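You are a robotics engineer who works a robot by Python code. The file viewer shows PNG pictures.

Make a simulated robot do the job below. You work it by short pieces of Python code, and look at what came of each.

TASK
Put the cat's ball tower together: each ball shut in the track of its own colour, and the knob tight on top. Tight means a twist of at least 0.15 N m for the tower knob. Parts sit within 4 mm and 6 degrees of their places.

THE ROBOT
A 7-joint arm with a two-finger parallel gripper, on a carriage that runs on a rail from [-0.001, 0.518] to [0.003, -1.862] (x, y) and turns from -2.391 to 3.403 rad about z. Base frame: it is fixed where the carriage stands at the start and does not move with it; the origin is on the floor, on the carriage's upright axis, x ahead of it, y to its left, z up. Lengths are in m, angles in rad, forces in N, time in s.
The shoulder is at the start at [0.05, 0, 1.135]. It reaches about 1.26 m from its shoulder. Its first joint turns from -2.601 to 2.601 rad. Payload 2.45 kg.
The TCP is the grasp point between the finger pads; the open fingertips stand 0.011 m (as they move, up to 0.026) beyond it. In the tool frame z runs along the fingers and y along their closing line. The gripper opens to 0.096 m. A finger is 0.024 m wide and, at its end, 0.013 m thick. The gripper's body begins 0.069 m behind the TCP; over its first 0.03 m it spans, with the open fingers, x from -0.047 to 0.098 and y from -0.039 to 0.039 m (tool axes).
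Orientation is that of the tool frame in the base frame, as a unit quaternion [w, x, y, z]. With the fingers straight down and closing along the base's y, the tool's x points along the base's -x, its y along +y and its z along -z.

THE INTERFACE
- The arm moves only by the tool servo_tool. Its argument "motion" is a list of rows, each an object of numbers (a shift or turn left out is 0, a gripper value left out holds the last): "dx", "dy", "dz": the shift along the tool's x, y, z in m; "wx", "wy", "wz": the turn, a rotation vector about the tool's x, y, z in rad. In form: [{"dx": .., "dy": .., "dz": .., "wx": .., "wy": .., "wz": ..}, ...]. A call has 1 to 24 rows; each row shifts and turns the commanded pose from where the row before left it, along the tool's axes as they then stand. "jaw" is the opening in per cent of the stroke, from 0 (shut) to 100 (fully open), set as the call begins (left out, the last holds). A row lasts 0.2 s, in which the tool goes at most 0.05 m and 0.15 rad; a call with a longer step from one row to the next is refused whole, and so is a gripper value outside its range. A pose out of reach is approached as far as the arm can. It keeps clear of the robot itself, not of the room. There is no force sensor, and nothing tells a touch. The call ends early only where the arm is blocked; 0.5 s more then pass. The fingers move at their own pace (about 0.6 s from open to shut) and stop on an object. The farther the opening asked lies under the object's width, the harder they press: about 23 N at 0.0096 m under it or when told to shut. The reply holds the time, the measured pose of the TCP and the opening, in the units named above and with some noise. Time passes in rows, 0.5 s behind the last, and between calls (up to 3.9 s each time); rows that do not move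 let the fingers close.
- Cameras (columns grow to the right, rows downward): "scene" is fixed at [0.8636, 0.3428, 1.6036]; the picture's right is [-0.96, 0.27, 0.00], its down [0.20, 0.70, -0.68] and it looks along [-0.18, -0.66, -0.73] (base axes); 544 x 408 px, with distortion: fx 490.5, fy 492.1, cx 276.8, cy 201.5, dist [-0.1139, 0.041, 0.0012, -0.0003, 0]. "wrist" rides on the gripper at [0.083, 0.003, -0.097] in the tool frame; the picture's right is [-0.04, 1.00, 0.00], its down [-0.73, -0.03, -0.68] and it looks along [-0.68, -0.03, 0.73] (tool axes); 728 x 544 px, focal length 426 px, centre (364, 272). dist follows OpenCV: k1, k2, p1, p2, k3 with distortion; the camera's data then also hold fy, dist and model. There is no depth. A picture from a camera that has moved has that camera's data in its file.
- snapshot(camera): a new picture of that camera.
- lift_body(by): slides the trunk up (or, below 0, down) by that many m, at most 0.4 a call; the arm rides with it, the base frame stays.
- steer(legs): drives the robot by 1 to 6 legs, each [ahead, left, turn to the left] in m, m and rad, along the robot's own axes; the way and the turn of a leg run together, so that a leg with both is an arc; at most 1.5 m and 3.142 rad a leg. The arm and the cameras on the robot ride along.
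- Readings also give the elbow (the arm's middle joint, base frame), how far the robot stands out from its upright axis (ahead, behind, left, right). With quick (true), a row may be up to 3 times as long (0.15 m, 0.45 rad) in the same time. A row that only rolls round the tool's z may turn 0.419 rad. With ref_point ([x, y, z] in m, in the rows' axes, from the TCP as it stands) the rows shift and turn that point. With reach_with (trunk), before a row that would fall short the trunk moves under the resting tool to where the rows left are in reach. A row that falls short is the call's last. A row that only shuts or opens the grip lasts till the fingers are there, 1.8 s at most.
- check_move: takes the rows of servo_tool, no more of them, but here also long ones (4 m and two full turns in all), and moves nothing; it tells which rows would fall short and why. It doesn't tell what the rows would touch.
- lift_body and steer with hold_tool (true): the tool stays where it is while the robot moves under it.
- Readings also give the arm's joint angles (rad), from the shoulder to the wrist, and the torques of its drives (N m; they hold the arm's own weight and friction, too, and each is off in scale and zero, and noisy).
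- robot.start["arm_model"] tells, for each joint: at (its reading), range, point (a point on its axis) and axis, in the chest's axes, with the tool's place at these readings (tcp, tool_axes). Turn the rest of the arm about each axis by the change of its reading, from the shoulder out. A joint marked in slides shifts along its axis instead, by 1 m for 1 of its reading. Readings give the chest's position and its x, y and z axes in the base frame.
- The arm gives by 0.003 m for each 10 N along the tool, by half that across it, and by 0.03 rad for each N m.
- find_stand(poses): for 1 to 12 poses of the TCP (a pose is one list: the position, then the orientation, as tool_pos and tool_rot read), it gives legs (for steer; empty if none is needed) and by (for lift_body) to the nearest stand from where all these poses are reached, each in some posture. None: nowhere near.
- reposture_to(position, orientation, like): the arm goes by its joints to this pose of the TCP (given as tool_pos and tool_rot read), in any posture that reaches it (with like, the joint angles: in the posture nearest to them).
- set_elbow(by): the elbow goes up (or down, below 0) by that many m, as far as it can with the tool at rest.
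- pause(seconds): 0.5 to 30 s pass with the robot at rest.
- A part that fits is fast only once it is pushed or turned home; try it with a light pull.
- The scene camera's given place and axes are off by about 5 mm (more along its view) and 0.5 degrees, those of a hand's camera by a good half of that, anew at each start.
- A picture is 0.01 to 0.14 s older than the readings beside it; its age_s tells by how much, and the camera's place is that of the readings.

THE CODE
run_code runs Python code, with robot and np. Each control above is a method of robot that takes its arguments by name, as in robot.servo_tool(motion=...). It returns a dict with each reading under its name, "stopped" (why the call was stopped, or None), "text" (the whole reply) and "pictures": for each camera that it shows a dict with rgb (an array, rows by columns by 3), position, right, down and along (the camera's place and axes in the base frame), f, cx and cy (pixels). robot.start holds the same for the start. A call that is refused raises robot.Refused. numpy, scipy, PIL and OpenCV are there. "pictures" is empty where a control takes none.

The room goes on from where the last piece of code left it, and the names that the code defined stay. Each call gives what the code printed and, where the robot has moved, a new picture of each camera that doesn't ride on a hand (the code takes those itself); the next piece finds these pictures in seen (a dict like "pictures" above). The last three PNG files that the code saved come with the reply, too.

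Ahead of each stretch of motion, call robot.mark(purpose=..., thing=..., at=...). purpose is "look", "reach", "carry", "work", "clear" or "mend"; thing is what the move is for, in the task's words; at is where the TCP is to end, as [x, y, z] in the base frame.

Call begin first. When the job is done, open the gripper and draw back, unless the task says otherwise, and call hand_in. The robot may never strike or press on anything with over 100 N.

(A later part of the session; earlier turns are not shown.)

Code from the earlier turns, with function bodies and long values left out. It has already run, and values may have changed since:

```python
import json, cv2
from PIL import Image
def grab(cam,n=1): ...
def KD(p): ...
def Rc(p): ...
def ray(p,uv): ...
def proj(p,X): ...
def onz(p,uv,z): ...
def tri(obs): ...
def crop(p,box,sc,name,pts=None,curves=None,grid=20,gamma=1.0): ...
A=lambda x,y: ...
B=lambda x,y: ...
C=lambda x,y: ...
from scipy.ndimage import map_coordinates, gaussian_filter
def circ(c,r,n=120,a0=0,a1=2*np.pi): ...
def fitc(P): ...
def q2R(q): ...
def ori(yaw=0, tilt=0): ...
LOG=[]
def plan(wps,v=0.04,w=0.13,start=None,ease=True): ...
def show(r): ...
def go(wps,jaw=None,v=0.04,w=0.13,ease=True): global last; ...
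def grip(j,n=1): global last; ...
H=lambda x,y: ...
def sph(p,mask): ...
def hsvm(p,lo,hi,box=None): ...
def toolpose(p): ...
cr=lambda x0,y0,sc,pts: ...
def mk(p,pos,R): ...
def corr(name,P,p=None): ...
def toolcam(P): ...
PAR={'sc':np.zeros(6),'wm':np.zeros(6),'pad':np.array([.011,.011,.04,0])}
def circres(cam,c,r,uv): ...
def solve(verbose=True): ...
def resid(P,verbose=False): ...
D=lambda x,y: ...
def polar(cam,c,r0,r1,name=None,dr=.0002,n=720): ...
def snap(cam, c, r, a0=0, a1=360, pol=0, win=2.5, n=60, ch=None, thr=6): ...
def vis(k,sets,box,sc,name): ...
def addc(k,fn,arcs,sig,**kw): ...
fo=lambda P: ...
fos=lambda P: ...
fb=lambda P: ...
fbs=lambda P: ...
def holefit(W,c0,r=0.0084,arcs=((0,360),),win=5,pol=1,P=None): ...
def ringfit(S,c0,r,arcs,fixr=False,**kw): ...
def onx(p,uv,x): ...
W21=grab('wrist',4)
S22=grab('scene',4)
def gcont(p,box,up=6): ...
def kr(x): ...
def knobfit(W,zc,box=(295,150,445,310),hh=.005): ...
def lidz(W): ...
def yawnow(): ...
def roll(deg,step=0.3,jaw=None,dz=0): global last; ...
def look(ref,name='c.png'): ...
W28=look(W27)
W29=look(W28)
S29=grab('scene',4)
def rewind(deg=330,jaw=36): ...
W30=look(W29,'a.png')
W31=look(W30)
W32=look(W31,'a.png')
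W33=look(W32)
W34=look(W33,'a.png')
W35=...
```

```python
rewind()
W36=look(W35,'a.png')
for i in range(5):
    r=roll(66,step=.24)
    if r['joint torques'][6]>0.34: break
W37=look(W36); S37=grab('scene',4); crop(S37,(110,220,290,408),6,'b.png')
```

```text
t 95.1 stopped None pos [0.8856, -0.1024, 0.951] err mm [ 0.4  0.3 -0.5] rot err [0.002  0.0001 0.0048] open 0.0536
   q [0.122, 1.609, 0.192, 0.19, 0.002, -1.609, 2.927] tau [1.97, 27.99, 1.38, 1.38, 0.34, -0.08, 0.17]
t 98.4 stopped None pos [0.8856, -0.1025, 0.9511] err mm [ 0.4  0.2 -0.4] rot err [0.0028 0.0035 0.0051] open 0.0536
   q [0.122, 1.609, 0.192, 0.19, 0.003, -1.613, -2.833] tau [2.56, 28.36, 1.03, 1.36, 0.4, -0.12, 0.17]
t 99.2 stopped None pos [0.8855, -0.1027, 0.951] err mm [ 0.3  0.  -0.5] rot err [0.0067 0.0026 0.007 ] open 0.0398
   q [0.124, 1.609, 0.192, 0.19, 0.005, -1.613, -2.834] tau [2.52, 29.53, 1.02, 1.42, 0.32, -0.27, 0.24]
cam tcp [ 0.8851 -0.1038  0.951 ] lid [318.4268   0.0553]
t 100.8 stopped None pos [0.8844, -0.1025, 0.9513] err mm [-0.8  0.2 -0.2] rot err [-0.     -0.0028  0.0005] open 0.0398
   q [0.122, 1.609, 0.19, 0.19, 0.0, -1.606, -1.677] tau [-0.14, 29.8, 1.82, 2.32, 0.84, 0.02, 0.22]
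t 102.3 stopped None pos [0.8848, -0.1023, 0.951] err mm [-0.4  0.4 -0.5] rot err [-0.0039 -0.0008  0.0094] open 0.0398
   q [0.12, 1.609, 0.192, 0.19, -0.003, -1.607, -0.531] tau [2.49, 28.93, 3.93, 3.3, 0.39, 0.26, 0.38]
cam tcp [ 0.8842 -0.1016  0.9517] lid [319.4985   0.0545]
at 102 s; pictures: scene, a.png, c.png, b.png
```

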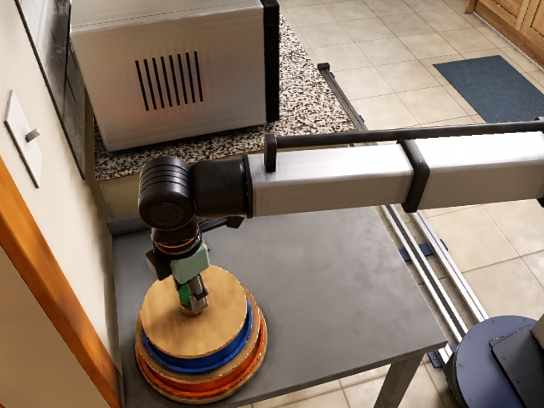

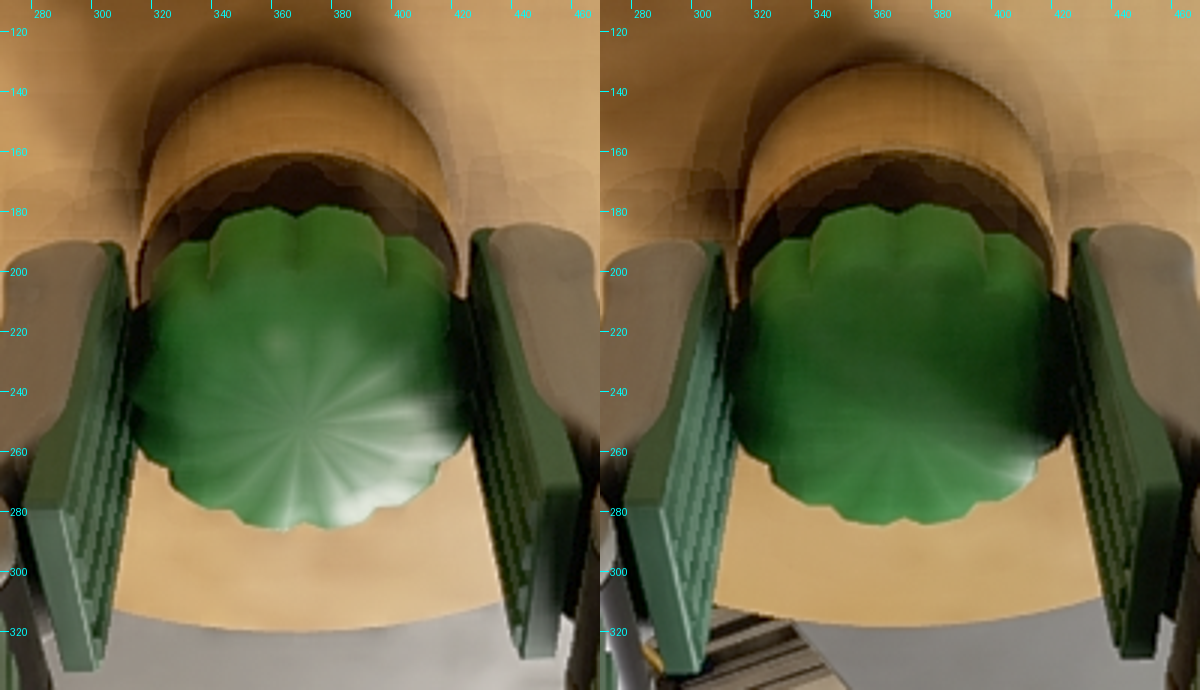

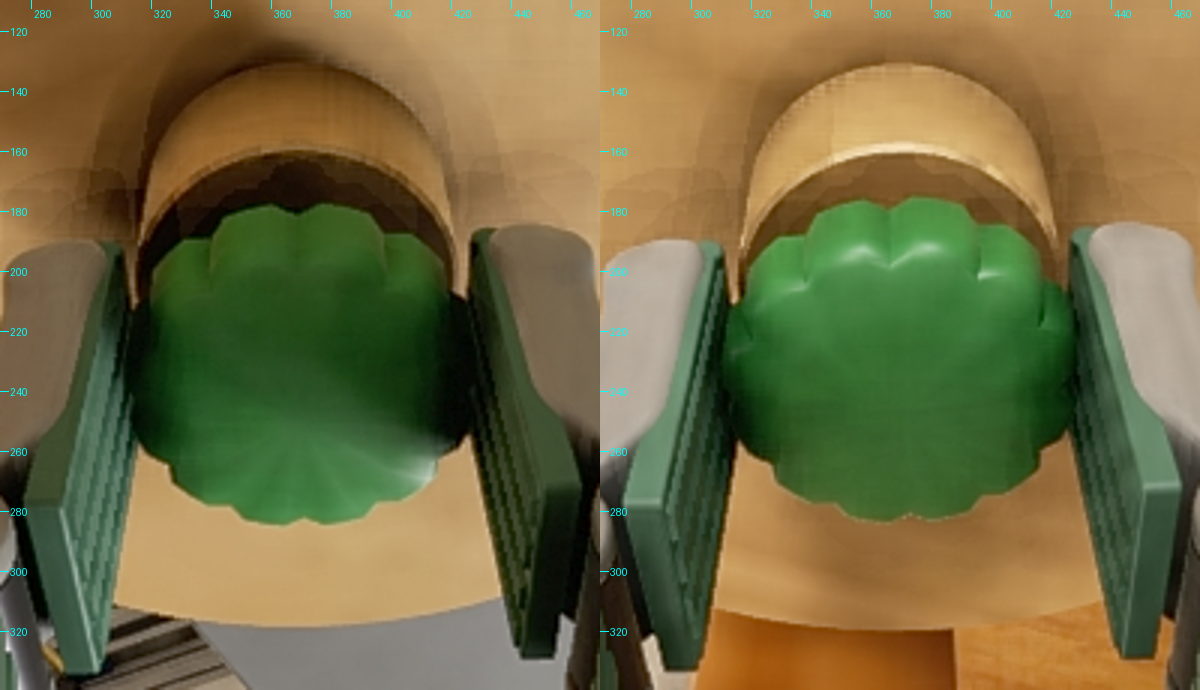

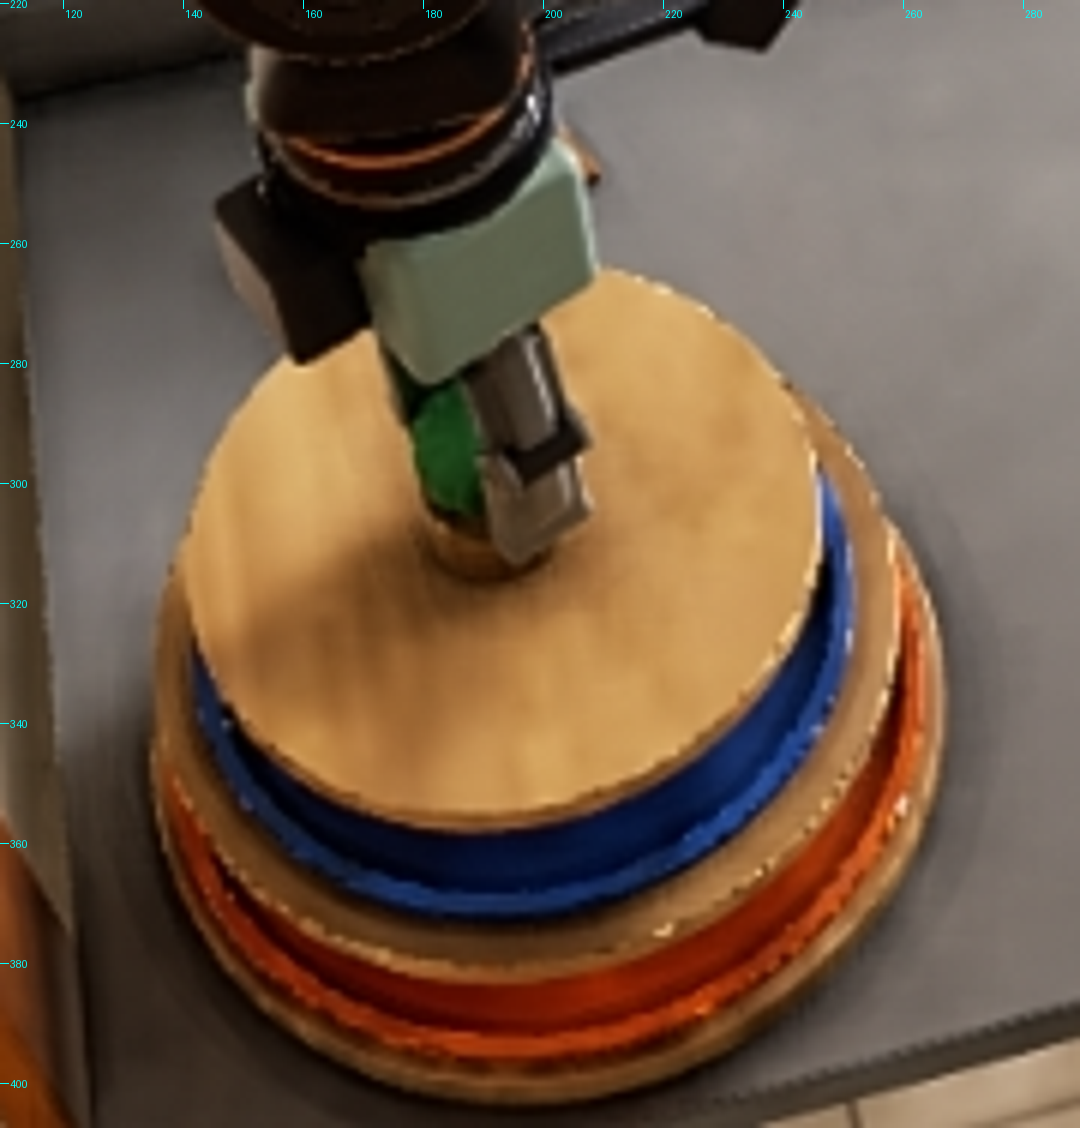

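```python
def topview(p,z,c=(.8843,-.1025),R=.125,n=500):
    cam=corr('x',PAR,p); s=np.linspace(-R,R,n); X,Y=np.meshgrid(c[0]-s,c[1]+s)
    uv=proj(cam,np.c_[X.ravel(),Y.ravel(),np.full(X.size,z)]).reshape(n,n,2).astype(np.float32)
    return cv2.remap(p['rgb'],uv[...,0],uv[...,1],cv2.INTER_CUBIC)
def enh(a):
    g=a.astype(float).mean(2); g=np.log(g+10); h=gaussian_filter(g,1.2)-gaussian_filter(g,10); return (128+h*1500).clip(0,255).astype(np.uint8)
S37=grab('scene',8)
T=[topview(p,.8975) for p in (S22,S29,S37)]
Image.fromarray(np.vstack([np.hstack(T),np.hstack([np.dstack([enh(t)]*3) for t in T])])).save('a.png')
T=[topview(p,.8975) for p in (W21,W28,W36,W37)]
Image.fromarray(np.vstack([np.hstack(T),np.hstack([np.dstack([enh(t)]*3) for t in T])])).save('b.png')
Image.fromarray(W37['rgb']).resize((1456,1088),Image.BICUBIC).save('c.png')
print('base',ringfit(S37,[.8839,-.1028,.8019],.1081,[(30,150)],fixr=True,pol=1,win=1.5,ch=(.5,.5,0)),ringfit(S22,[.8839,-.1028,.8019],.1081,[(30,150)],fixr=True,pol=1,win=1.5,ch=(.5,.5,0)))
```

```text
base (array([ 0.8846, -0.1029,  0.8019]), np.float64(0.1081), np.float64(0.12), 30) (array([ 0.8843, -0.1027,  0.8019]), np.float64(0.1081), np.float64(0.13), 30)
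at 102 s; pictures: a.png, b.png, c.png
```

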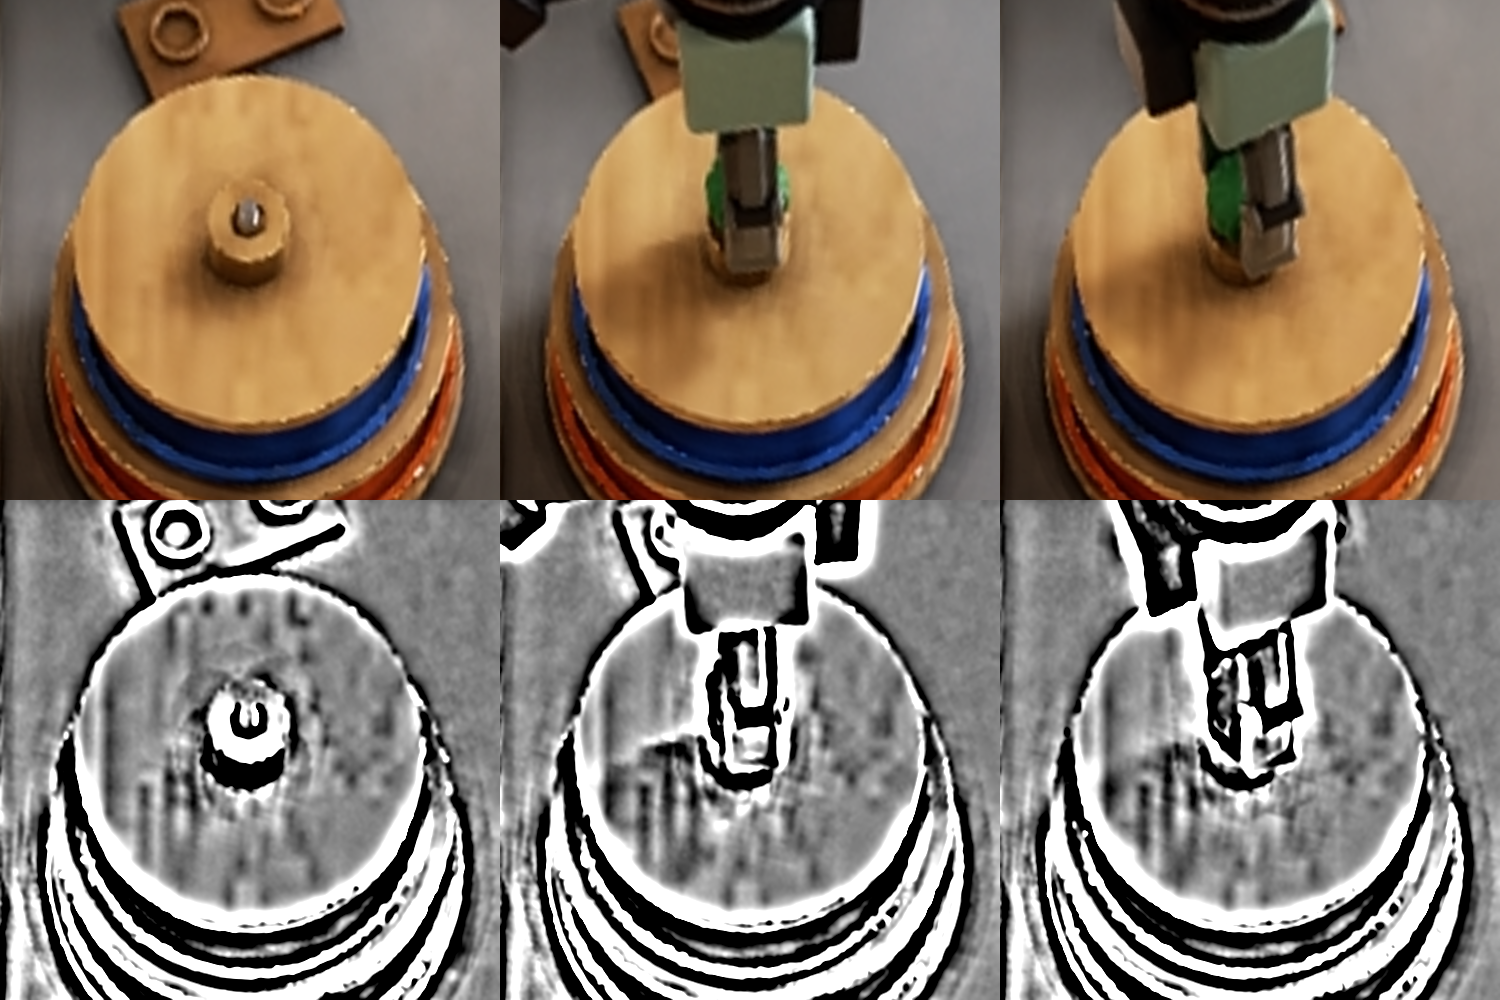

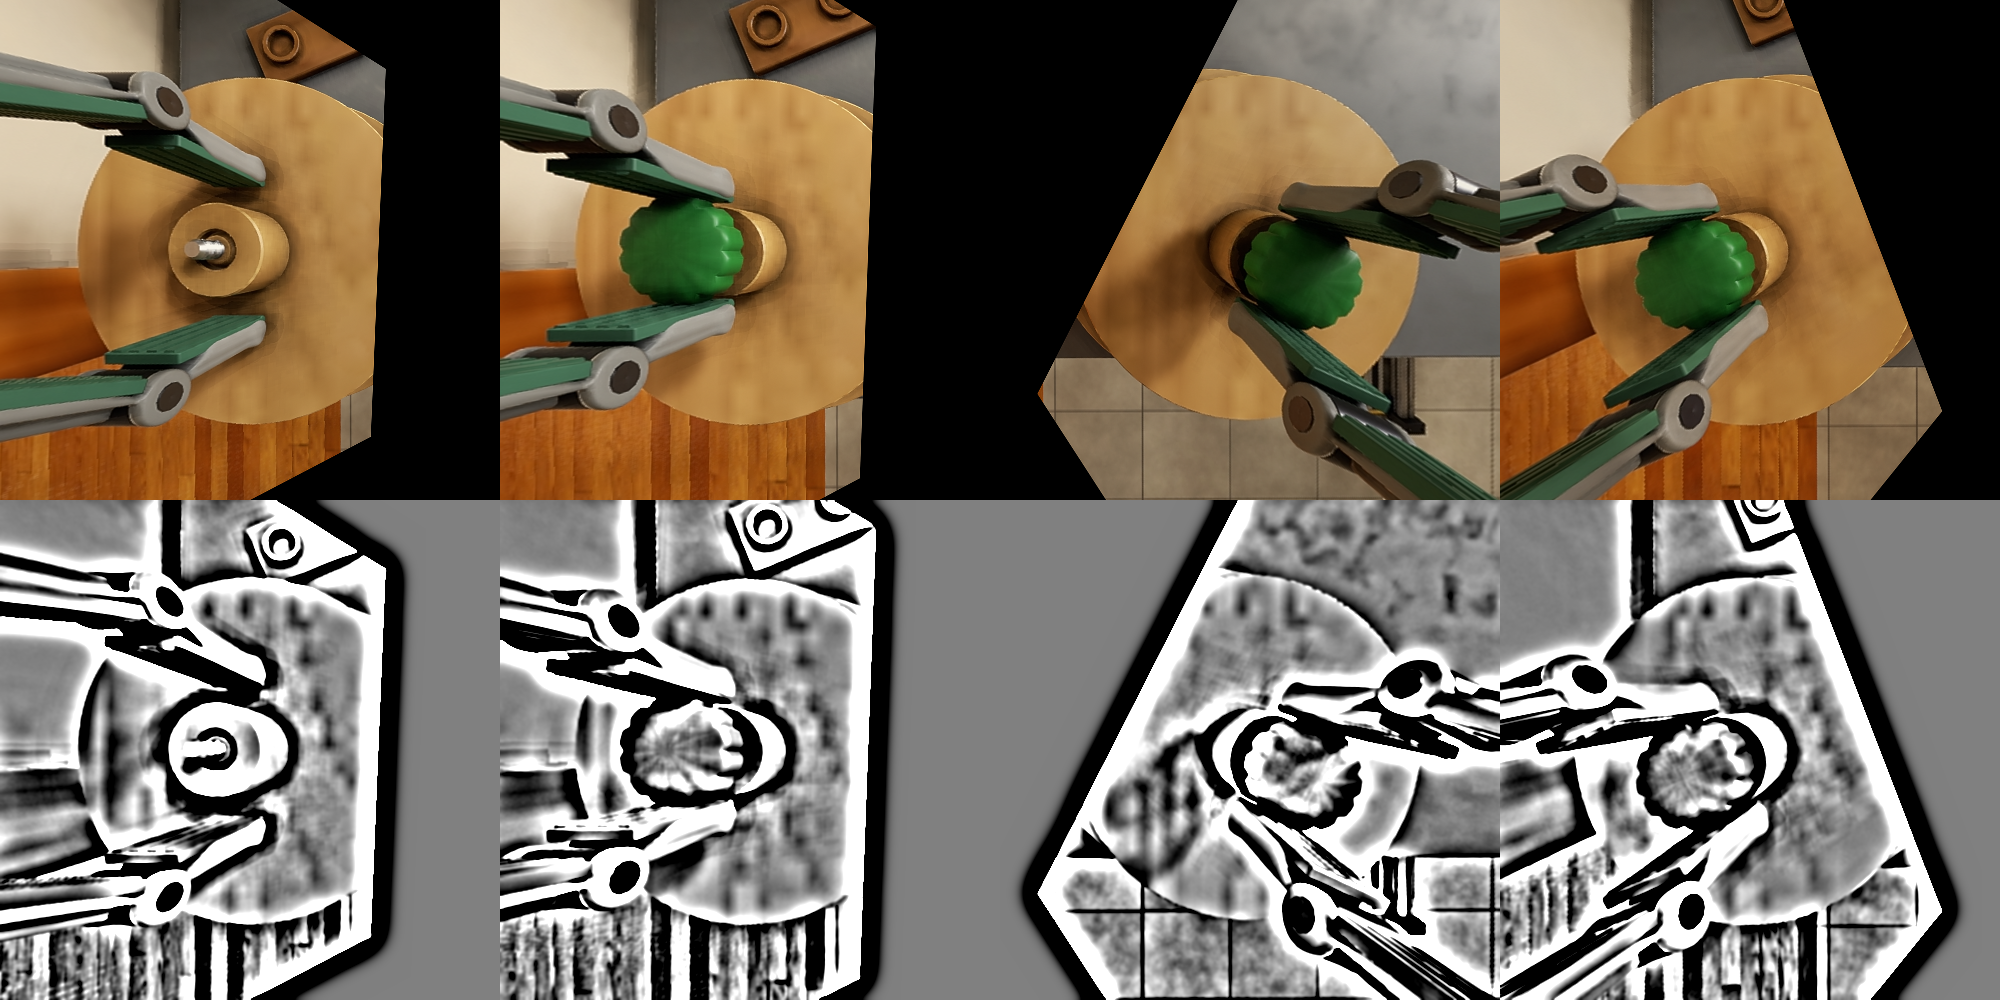

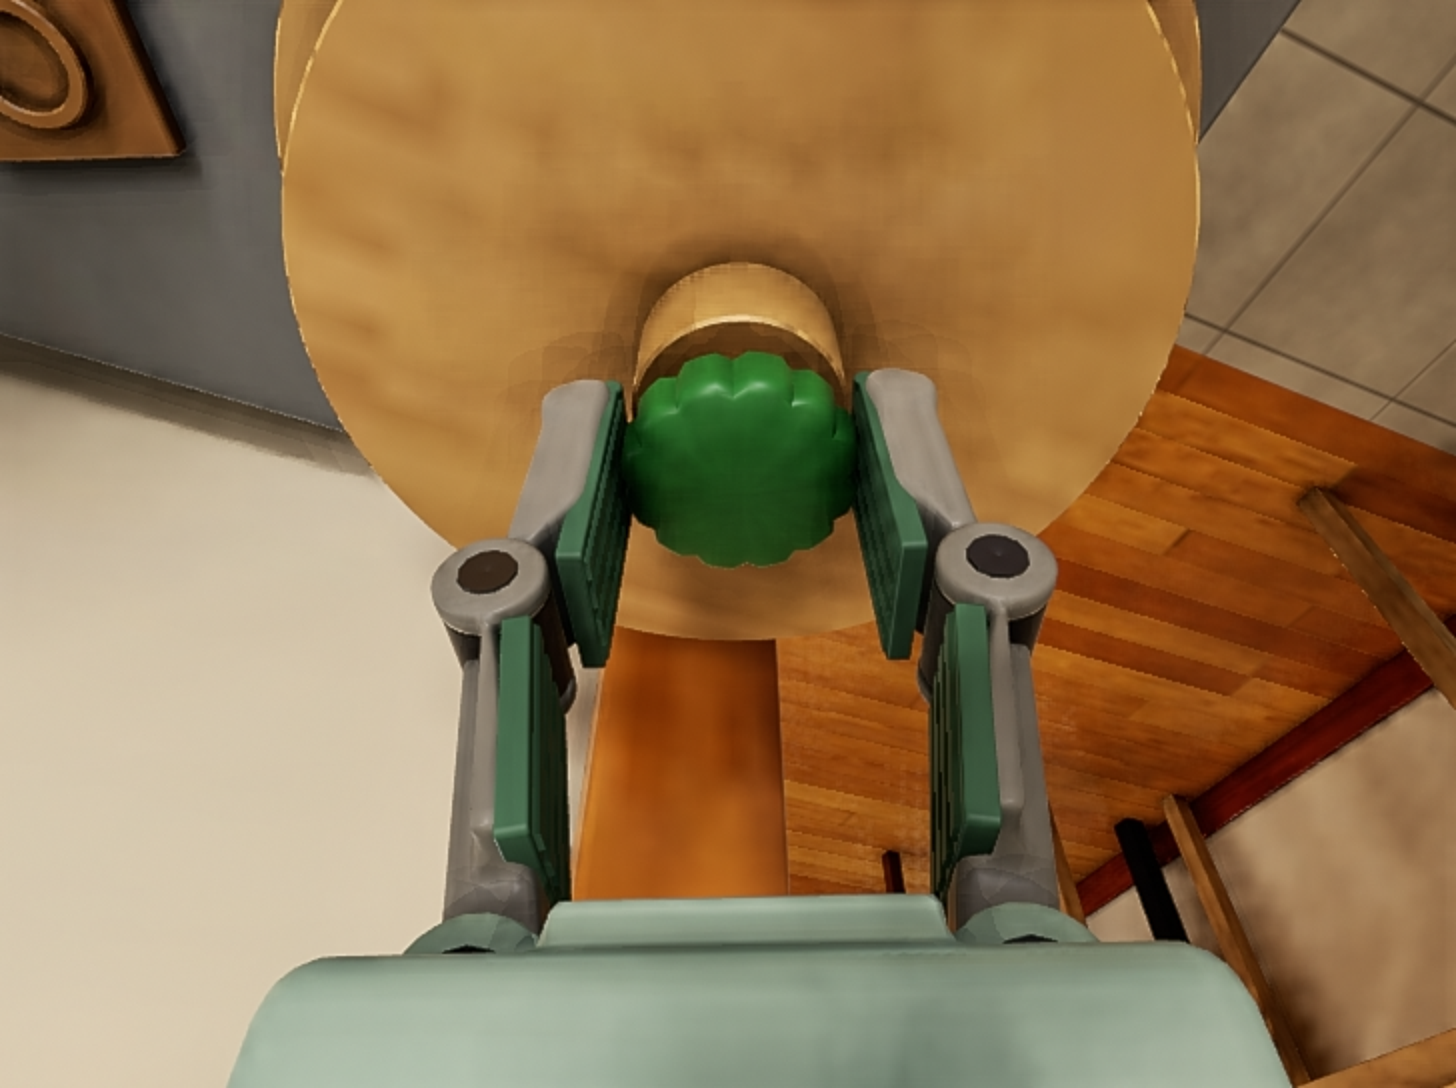

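```python
robot.mark(purpose='work',thing='knob',at=[0.8843,-0.1025,0.950])
r=roll(12,step=.07,jaw=24,dz=0.003)
W38=look(W37); S38=grab('scene',6)
T=[topview(p,.8975) for p in (W37,W38)]+[topview(p,.8975) for p in (S37,S38)]
Image.fromarray(np.vstack([np.hstack(T),np.hstack([np.dstack([enh(t)]*3) for t in T])])).save('b.png')
print([l['joint torques'][6] for l in LOG])
```

```text
t 103.7 stopped None pos [0.8848, -0.1024, 0.9511] err mm [-0.4  0.3  2.6] rot err [-0.0016 -0.0042  0.0163] open 0.0398
   q [0.12, 1.609, 0.19, 0.19, -0.002, -1.606, -0.332] tau [1.97, 25.97, 1.99, 1.87, 0.39, 0.02, 0.65]
cam tcp [ 0.8848 -0.1018  0.9515] lid [318.7847   0.055 ]
[0.2, 0.16, 0.27, 0.14, 0.22, 0.21, 0.1, 0.13, 0.24, 0.21, 0.22, 0.06, 0.17, 0.16, 0.21, 0.14, 0.25, 0.2, 0.19, 0.22, 0.23, 0.18, 0.14, 0.12, 0.15, 0.16, 0.24, 0.17, 0.19, 0.16, 0.28, 0.24, 0.29, 0.29, 0.17, 0.14, 0.19, 0.24, 0.18, 0.17, 0.23, 0.19, 0.16, 0.2, 0.13, 0.24, 0.21, 0.17, 0.17, 0.17, 0.24, 0.22, 0.38, 0.65]
at 104 s; pictures: scene, c.png, b.png
```

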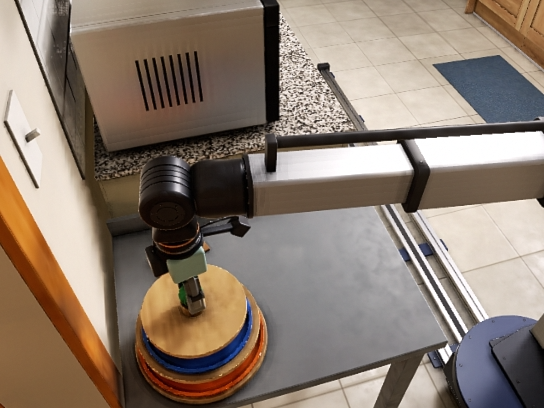

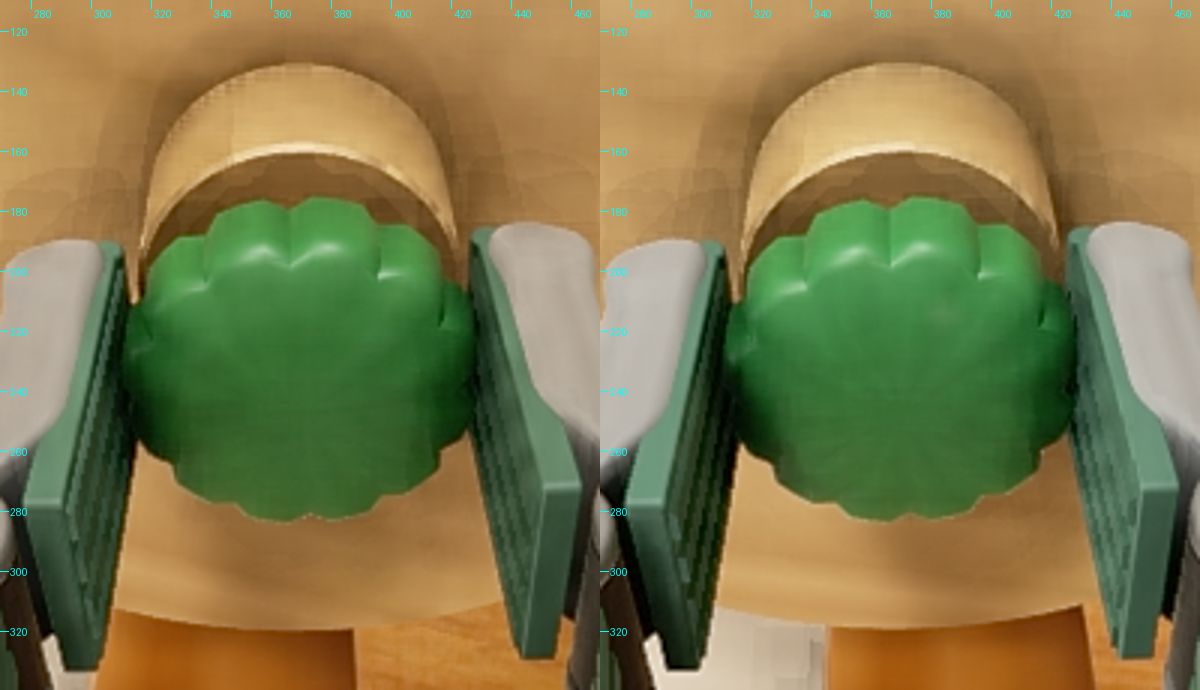

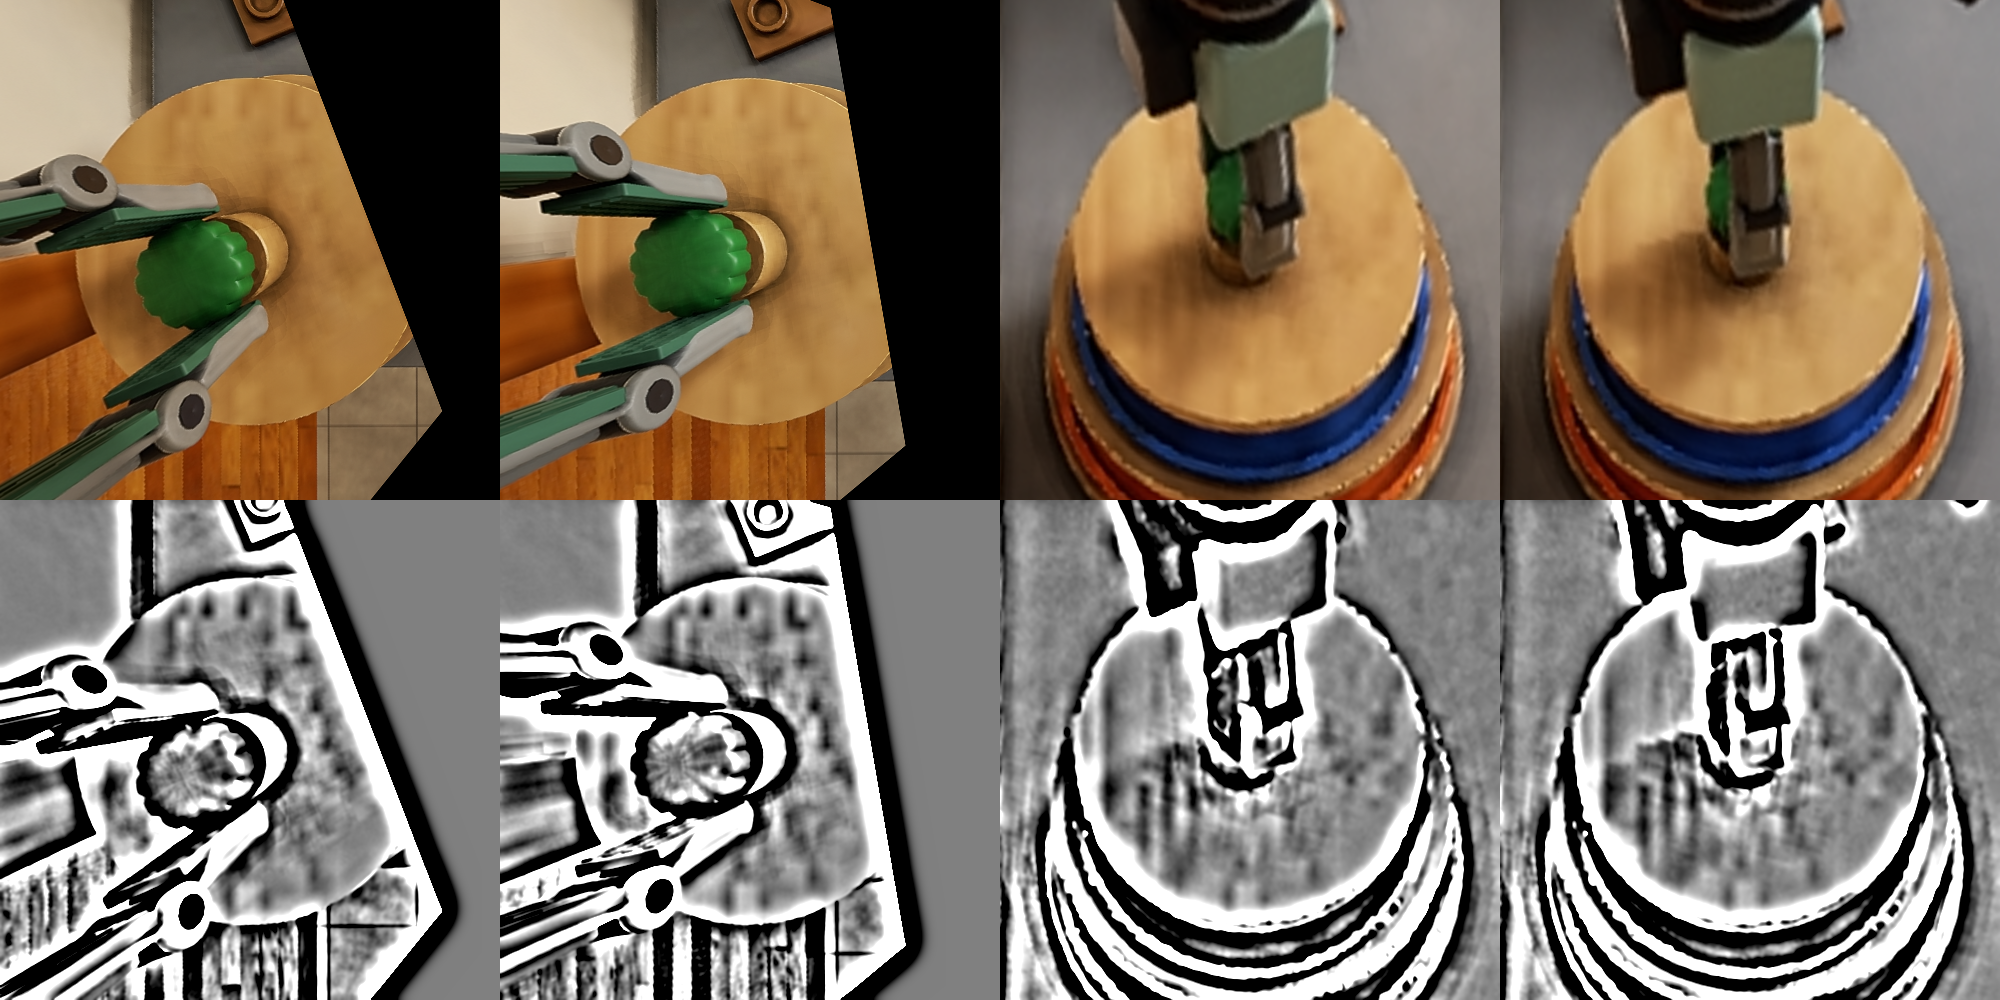

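```python
robot.mark(purpose='clear',thing='knob',at=[0.63,-0.12,0.97])
grip(70)
W39=grab('wrist',3)
y=yawnow(); print(y)
go([([0.884,-0.1028,0.985],ori(y)),([0.80,-0.108,1.005],ori(y*.7)),([0.63,-0.12,0.97],ori(3))],jaw=100,v=0.04)
W40=grab('wrist',5); S40=grab('scene',6)
Image.fromarray(W40['rgb']).resize((1456,1088),Image.BICUBIC).save('a.png')
crop(S40,(100,200,300,408),6,'b.png')
crop(W40,(230,270,550,460),4,'c.png',gamma=.8)
print('base',ringfit(S40,[.8839,-.1028,.8019],.1081,[(30,150)],fixr=True,pol=1,win=1.5,ch=(.5,.5,0)))
print('tier',ringfit(S40,[.884,-.103,.852],.0957,[(30,150)],fixr=True,pol=1,ch=(1,0,-1)))
print('lid',ringfit(S40,[.884,-.103,.8975],.0875,[(200,340)],fixr=True,pol=-1,ch=(1,0,-1)))
```

```text
t 104.4 stopped None pos [0.885, -0.1022, 0.9497] err mm [-0.2  0.5  1.2] rot err [-0.0006  0.006   0.0004] open 0.0674
   q [0.122, 1.607, 0.192, 0.19, 0.0, -1.611, -0.314] tau [2.31, 28.24, 1.31, 1.29, 0.31, -0.12, 0.25]
10.999999999999961
t 106.8 stopped None pos [0.6305, -0.1208, 0.969] err mm [ 0.5 -0.8 -1. ] rot err [ 0.0021 -0.0039  0.0036] open 0.0962
   q [0.208, 1.656, 0.068, 0.066, 0.003, -1.653, -0.262] tau [2.54, 20.35, 4.04, 2.83, 0.15, -0.27, 0.19]
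base (array([ 0.8846, -0.103 ,  0.8019]), np.float64(0.1081), np.float64(0.14), 30)
tier (array([ 0.8852, -0.1026,  0.852 ]), np.float64(0.0957), np.float64(0.28), 30)
lid (array([ 0.885 , -0.1029,  0.8975]), np.float64(0.0875), np.float64(0.16), 33)
at 107 s; pictures: scene, a.png, b.png, c.png
```

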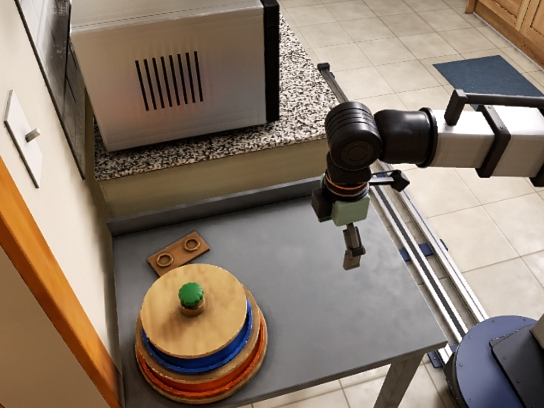

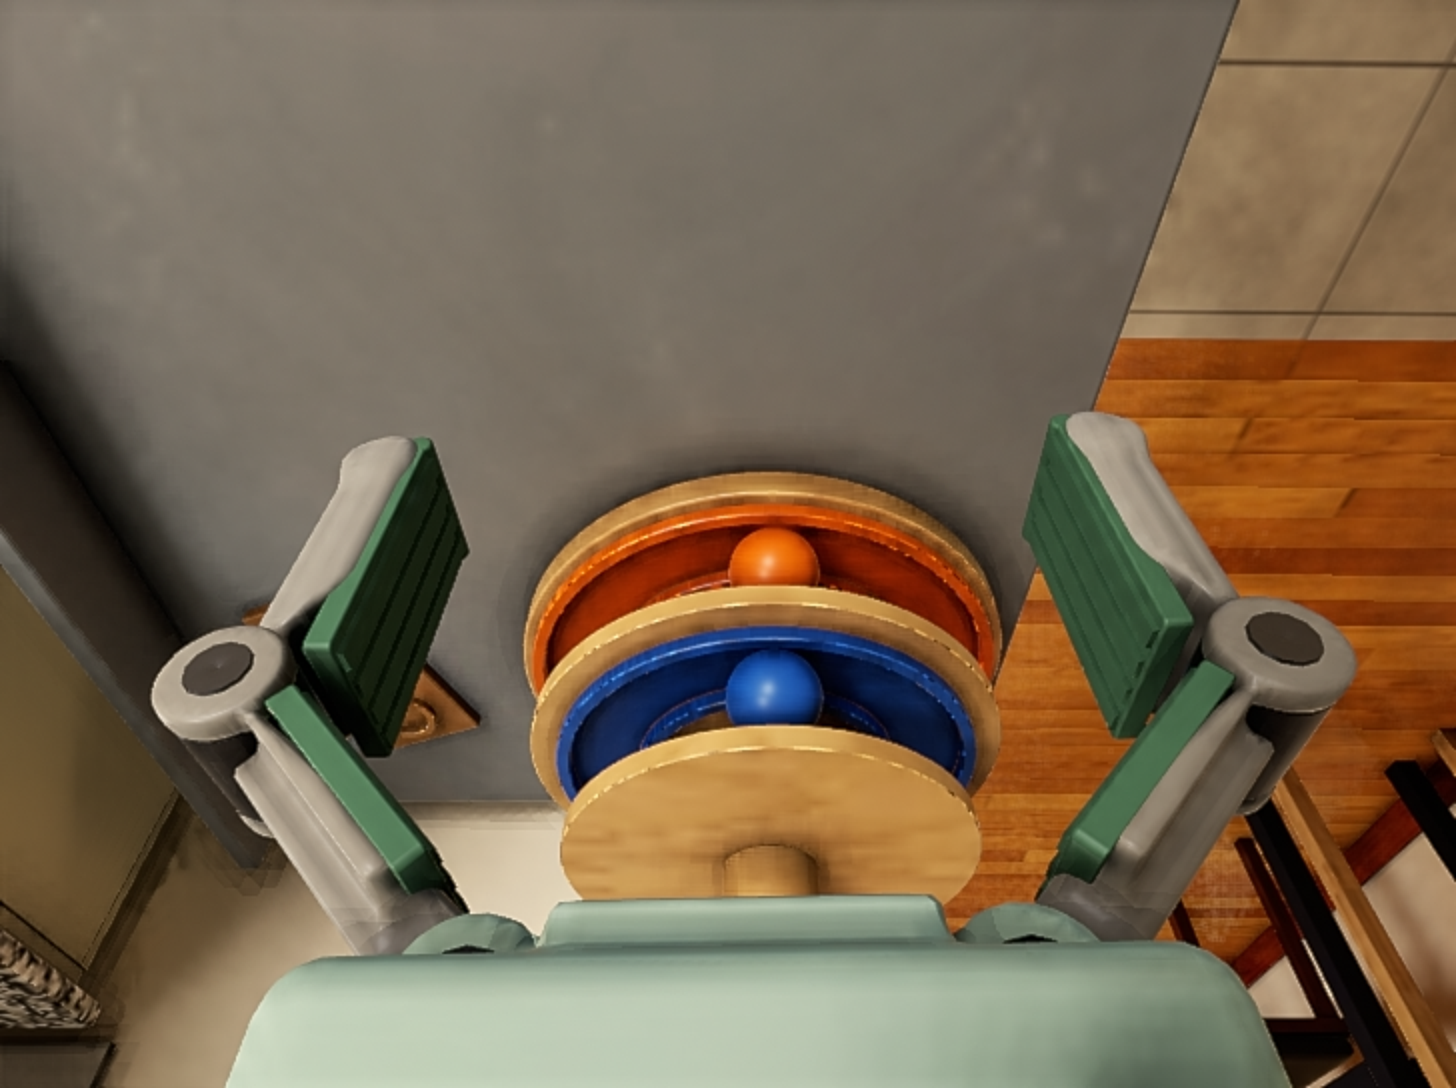

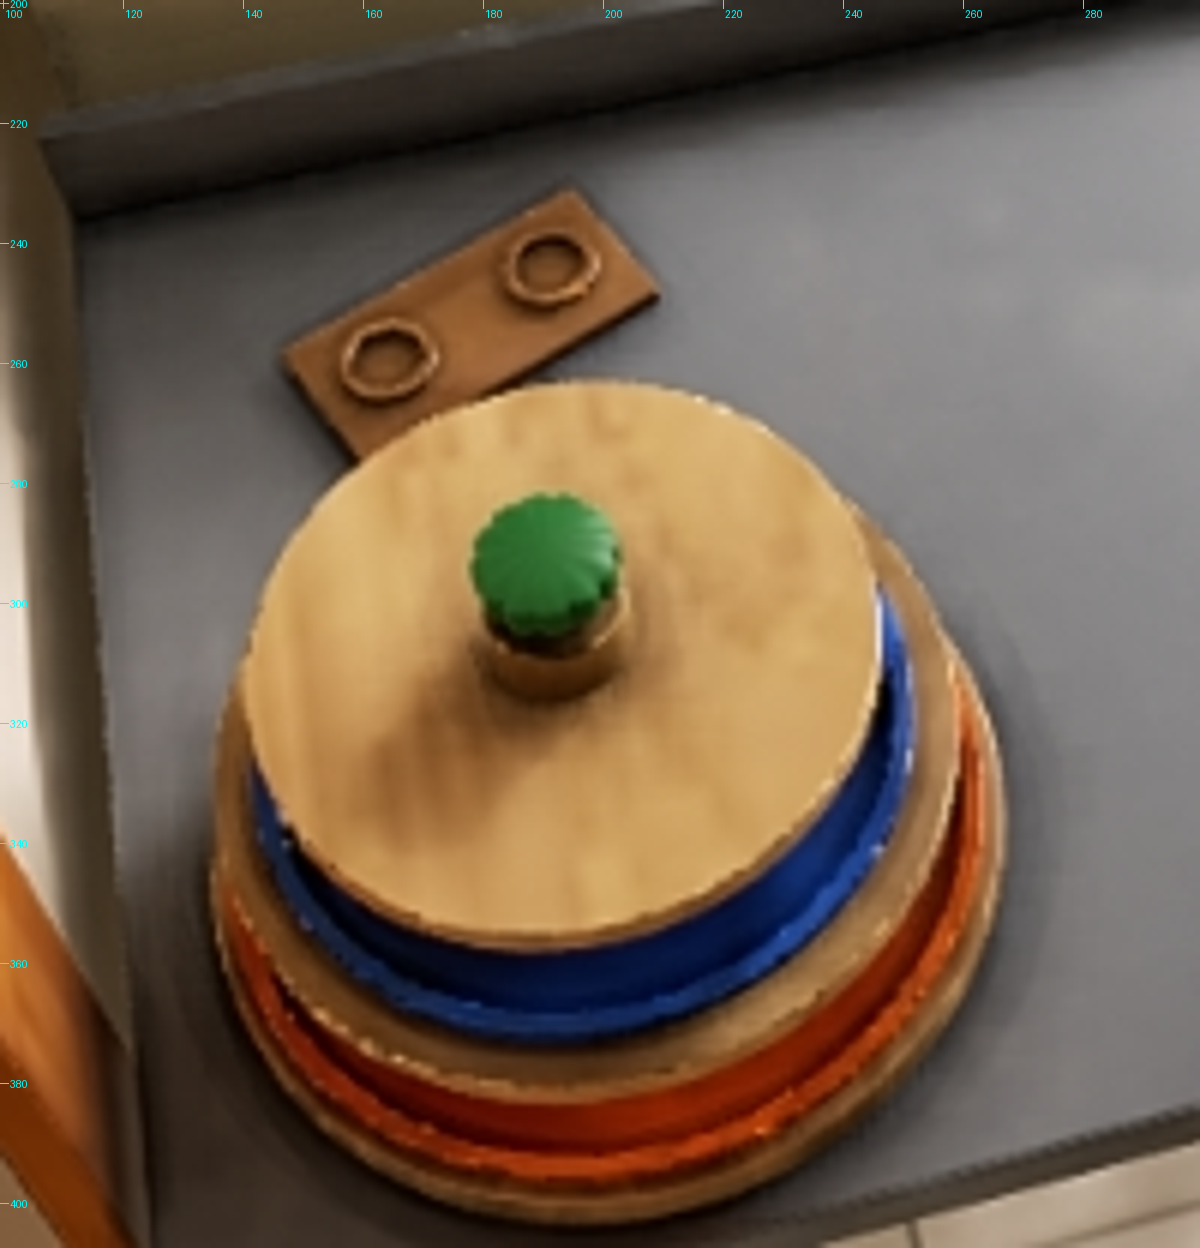

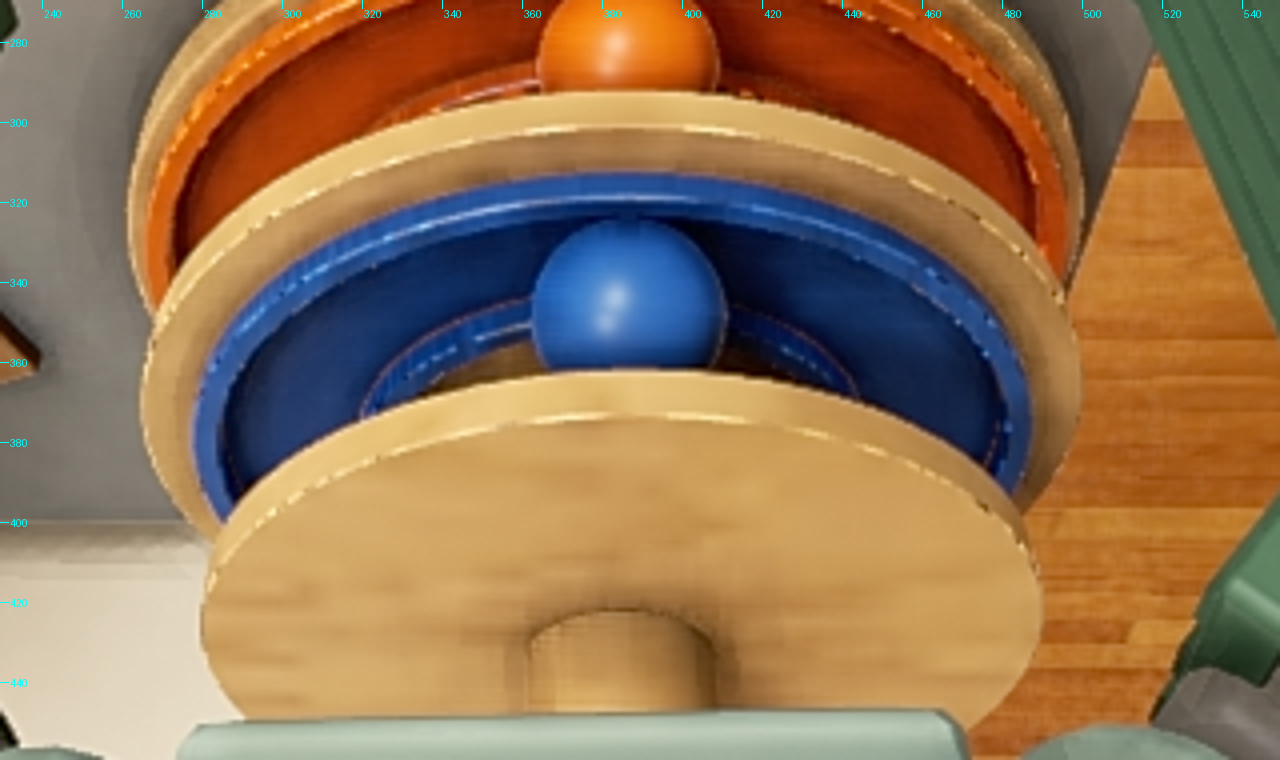

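Request:
hand_in()

```text
Handed in.
```

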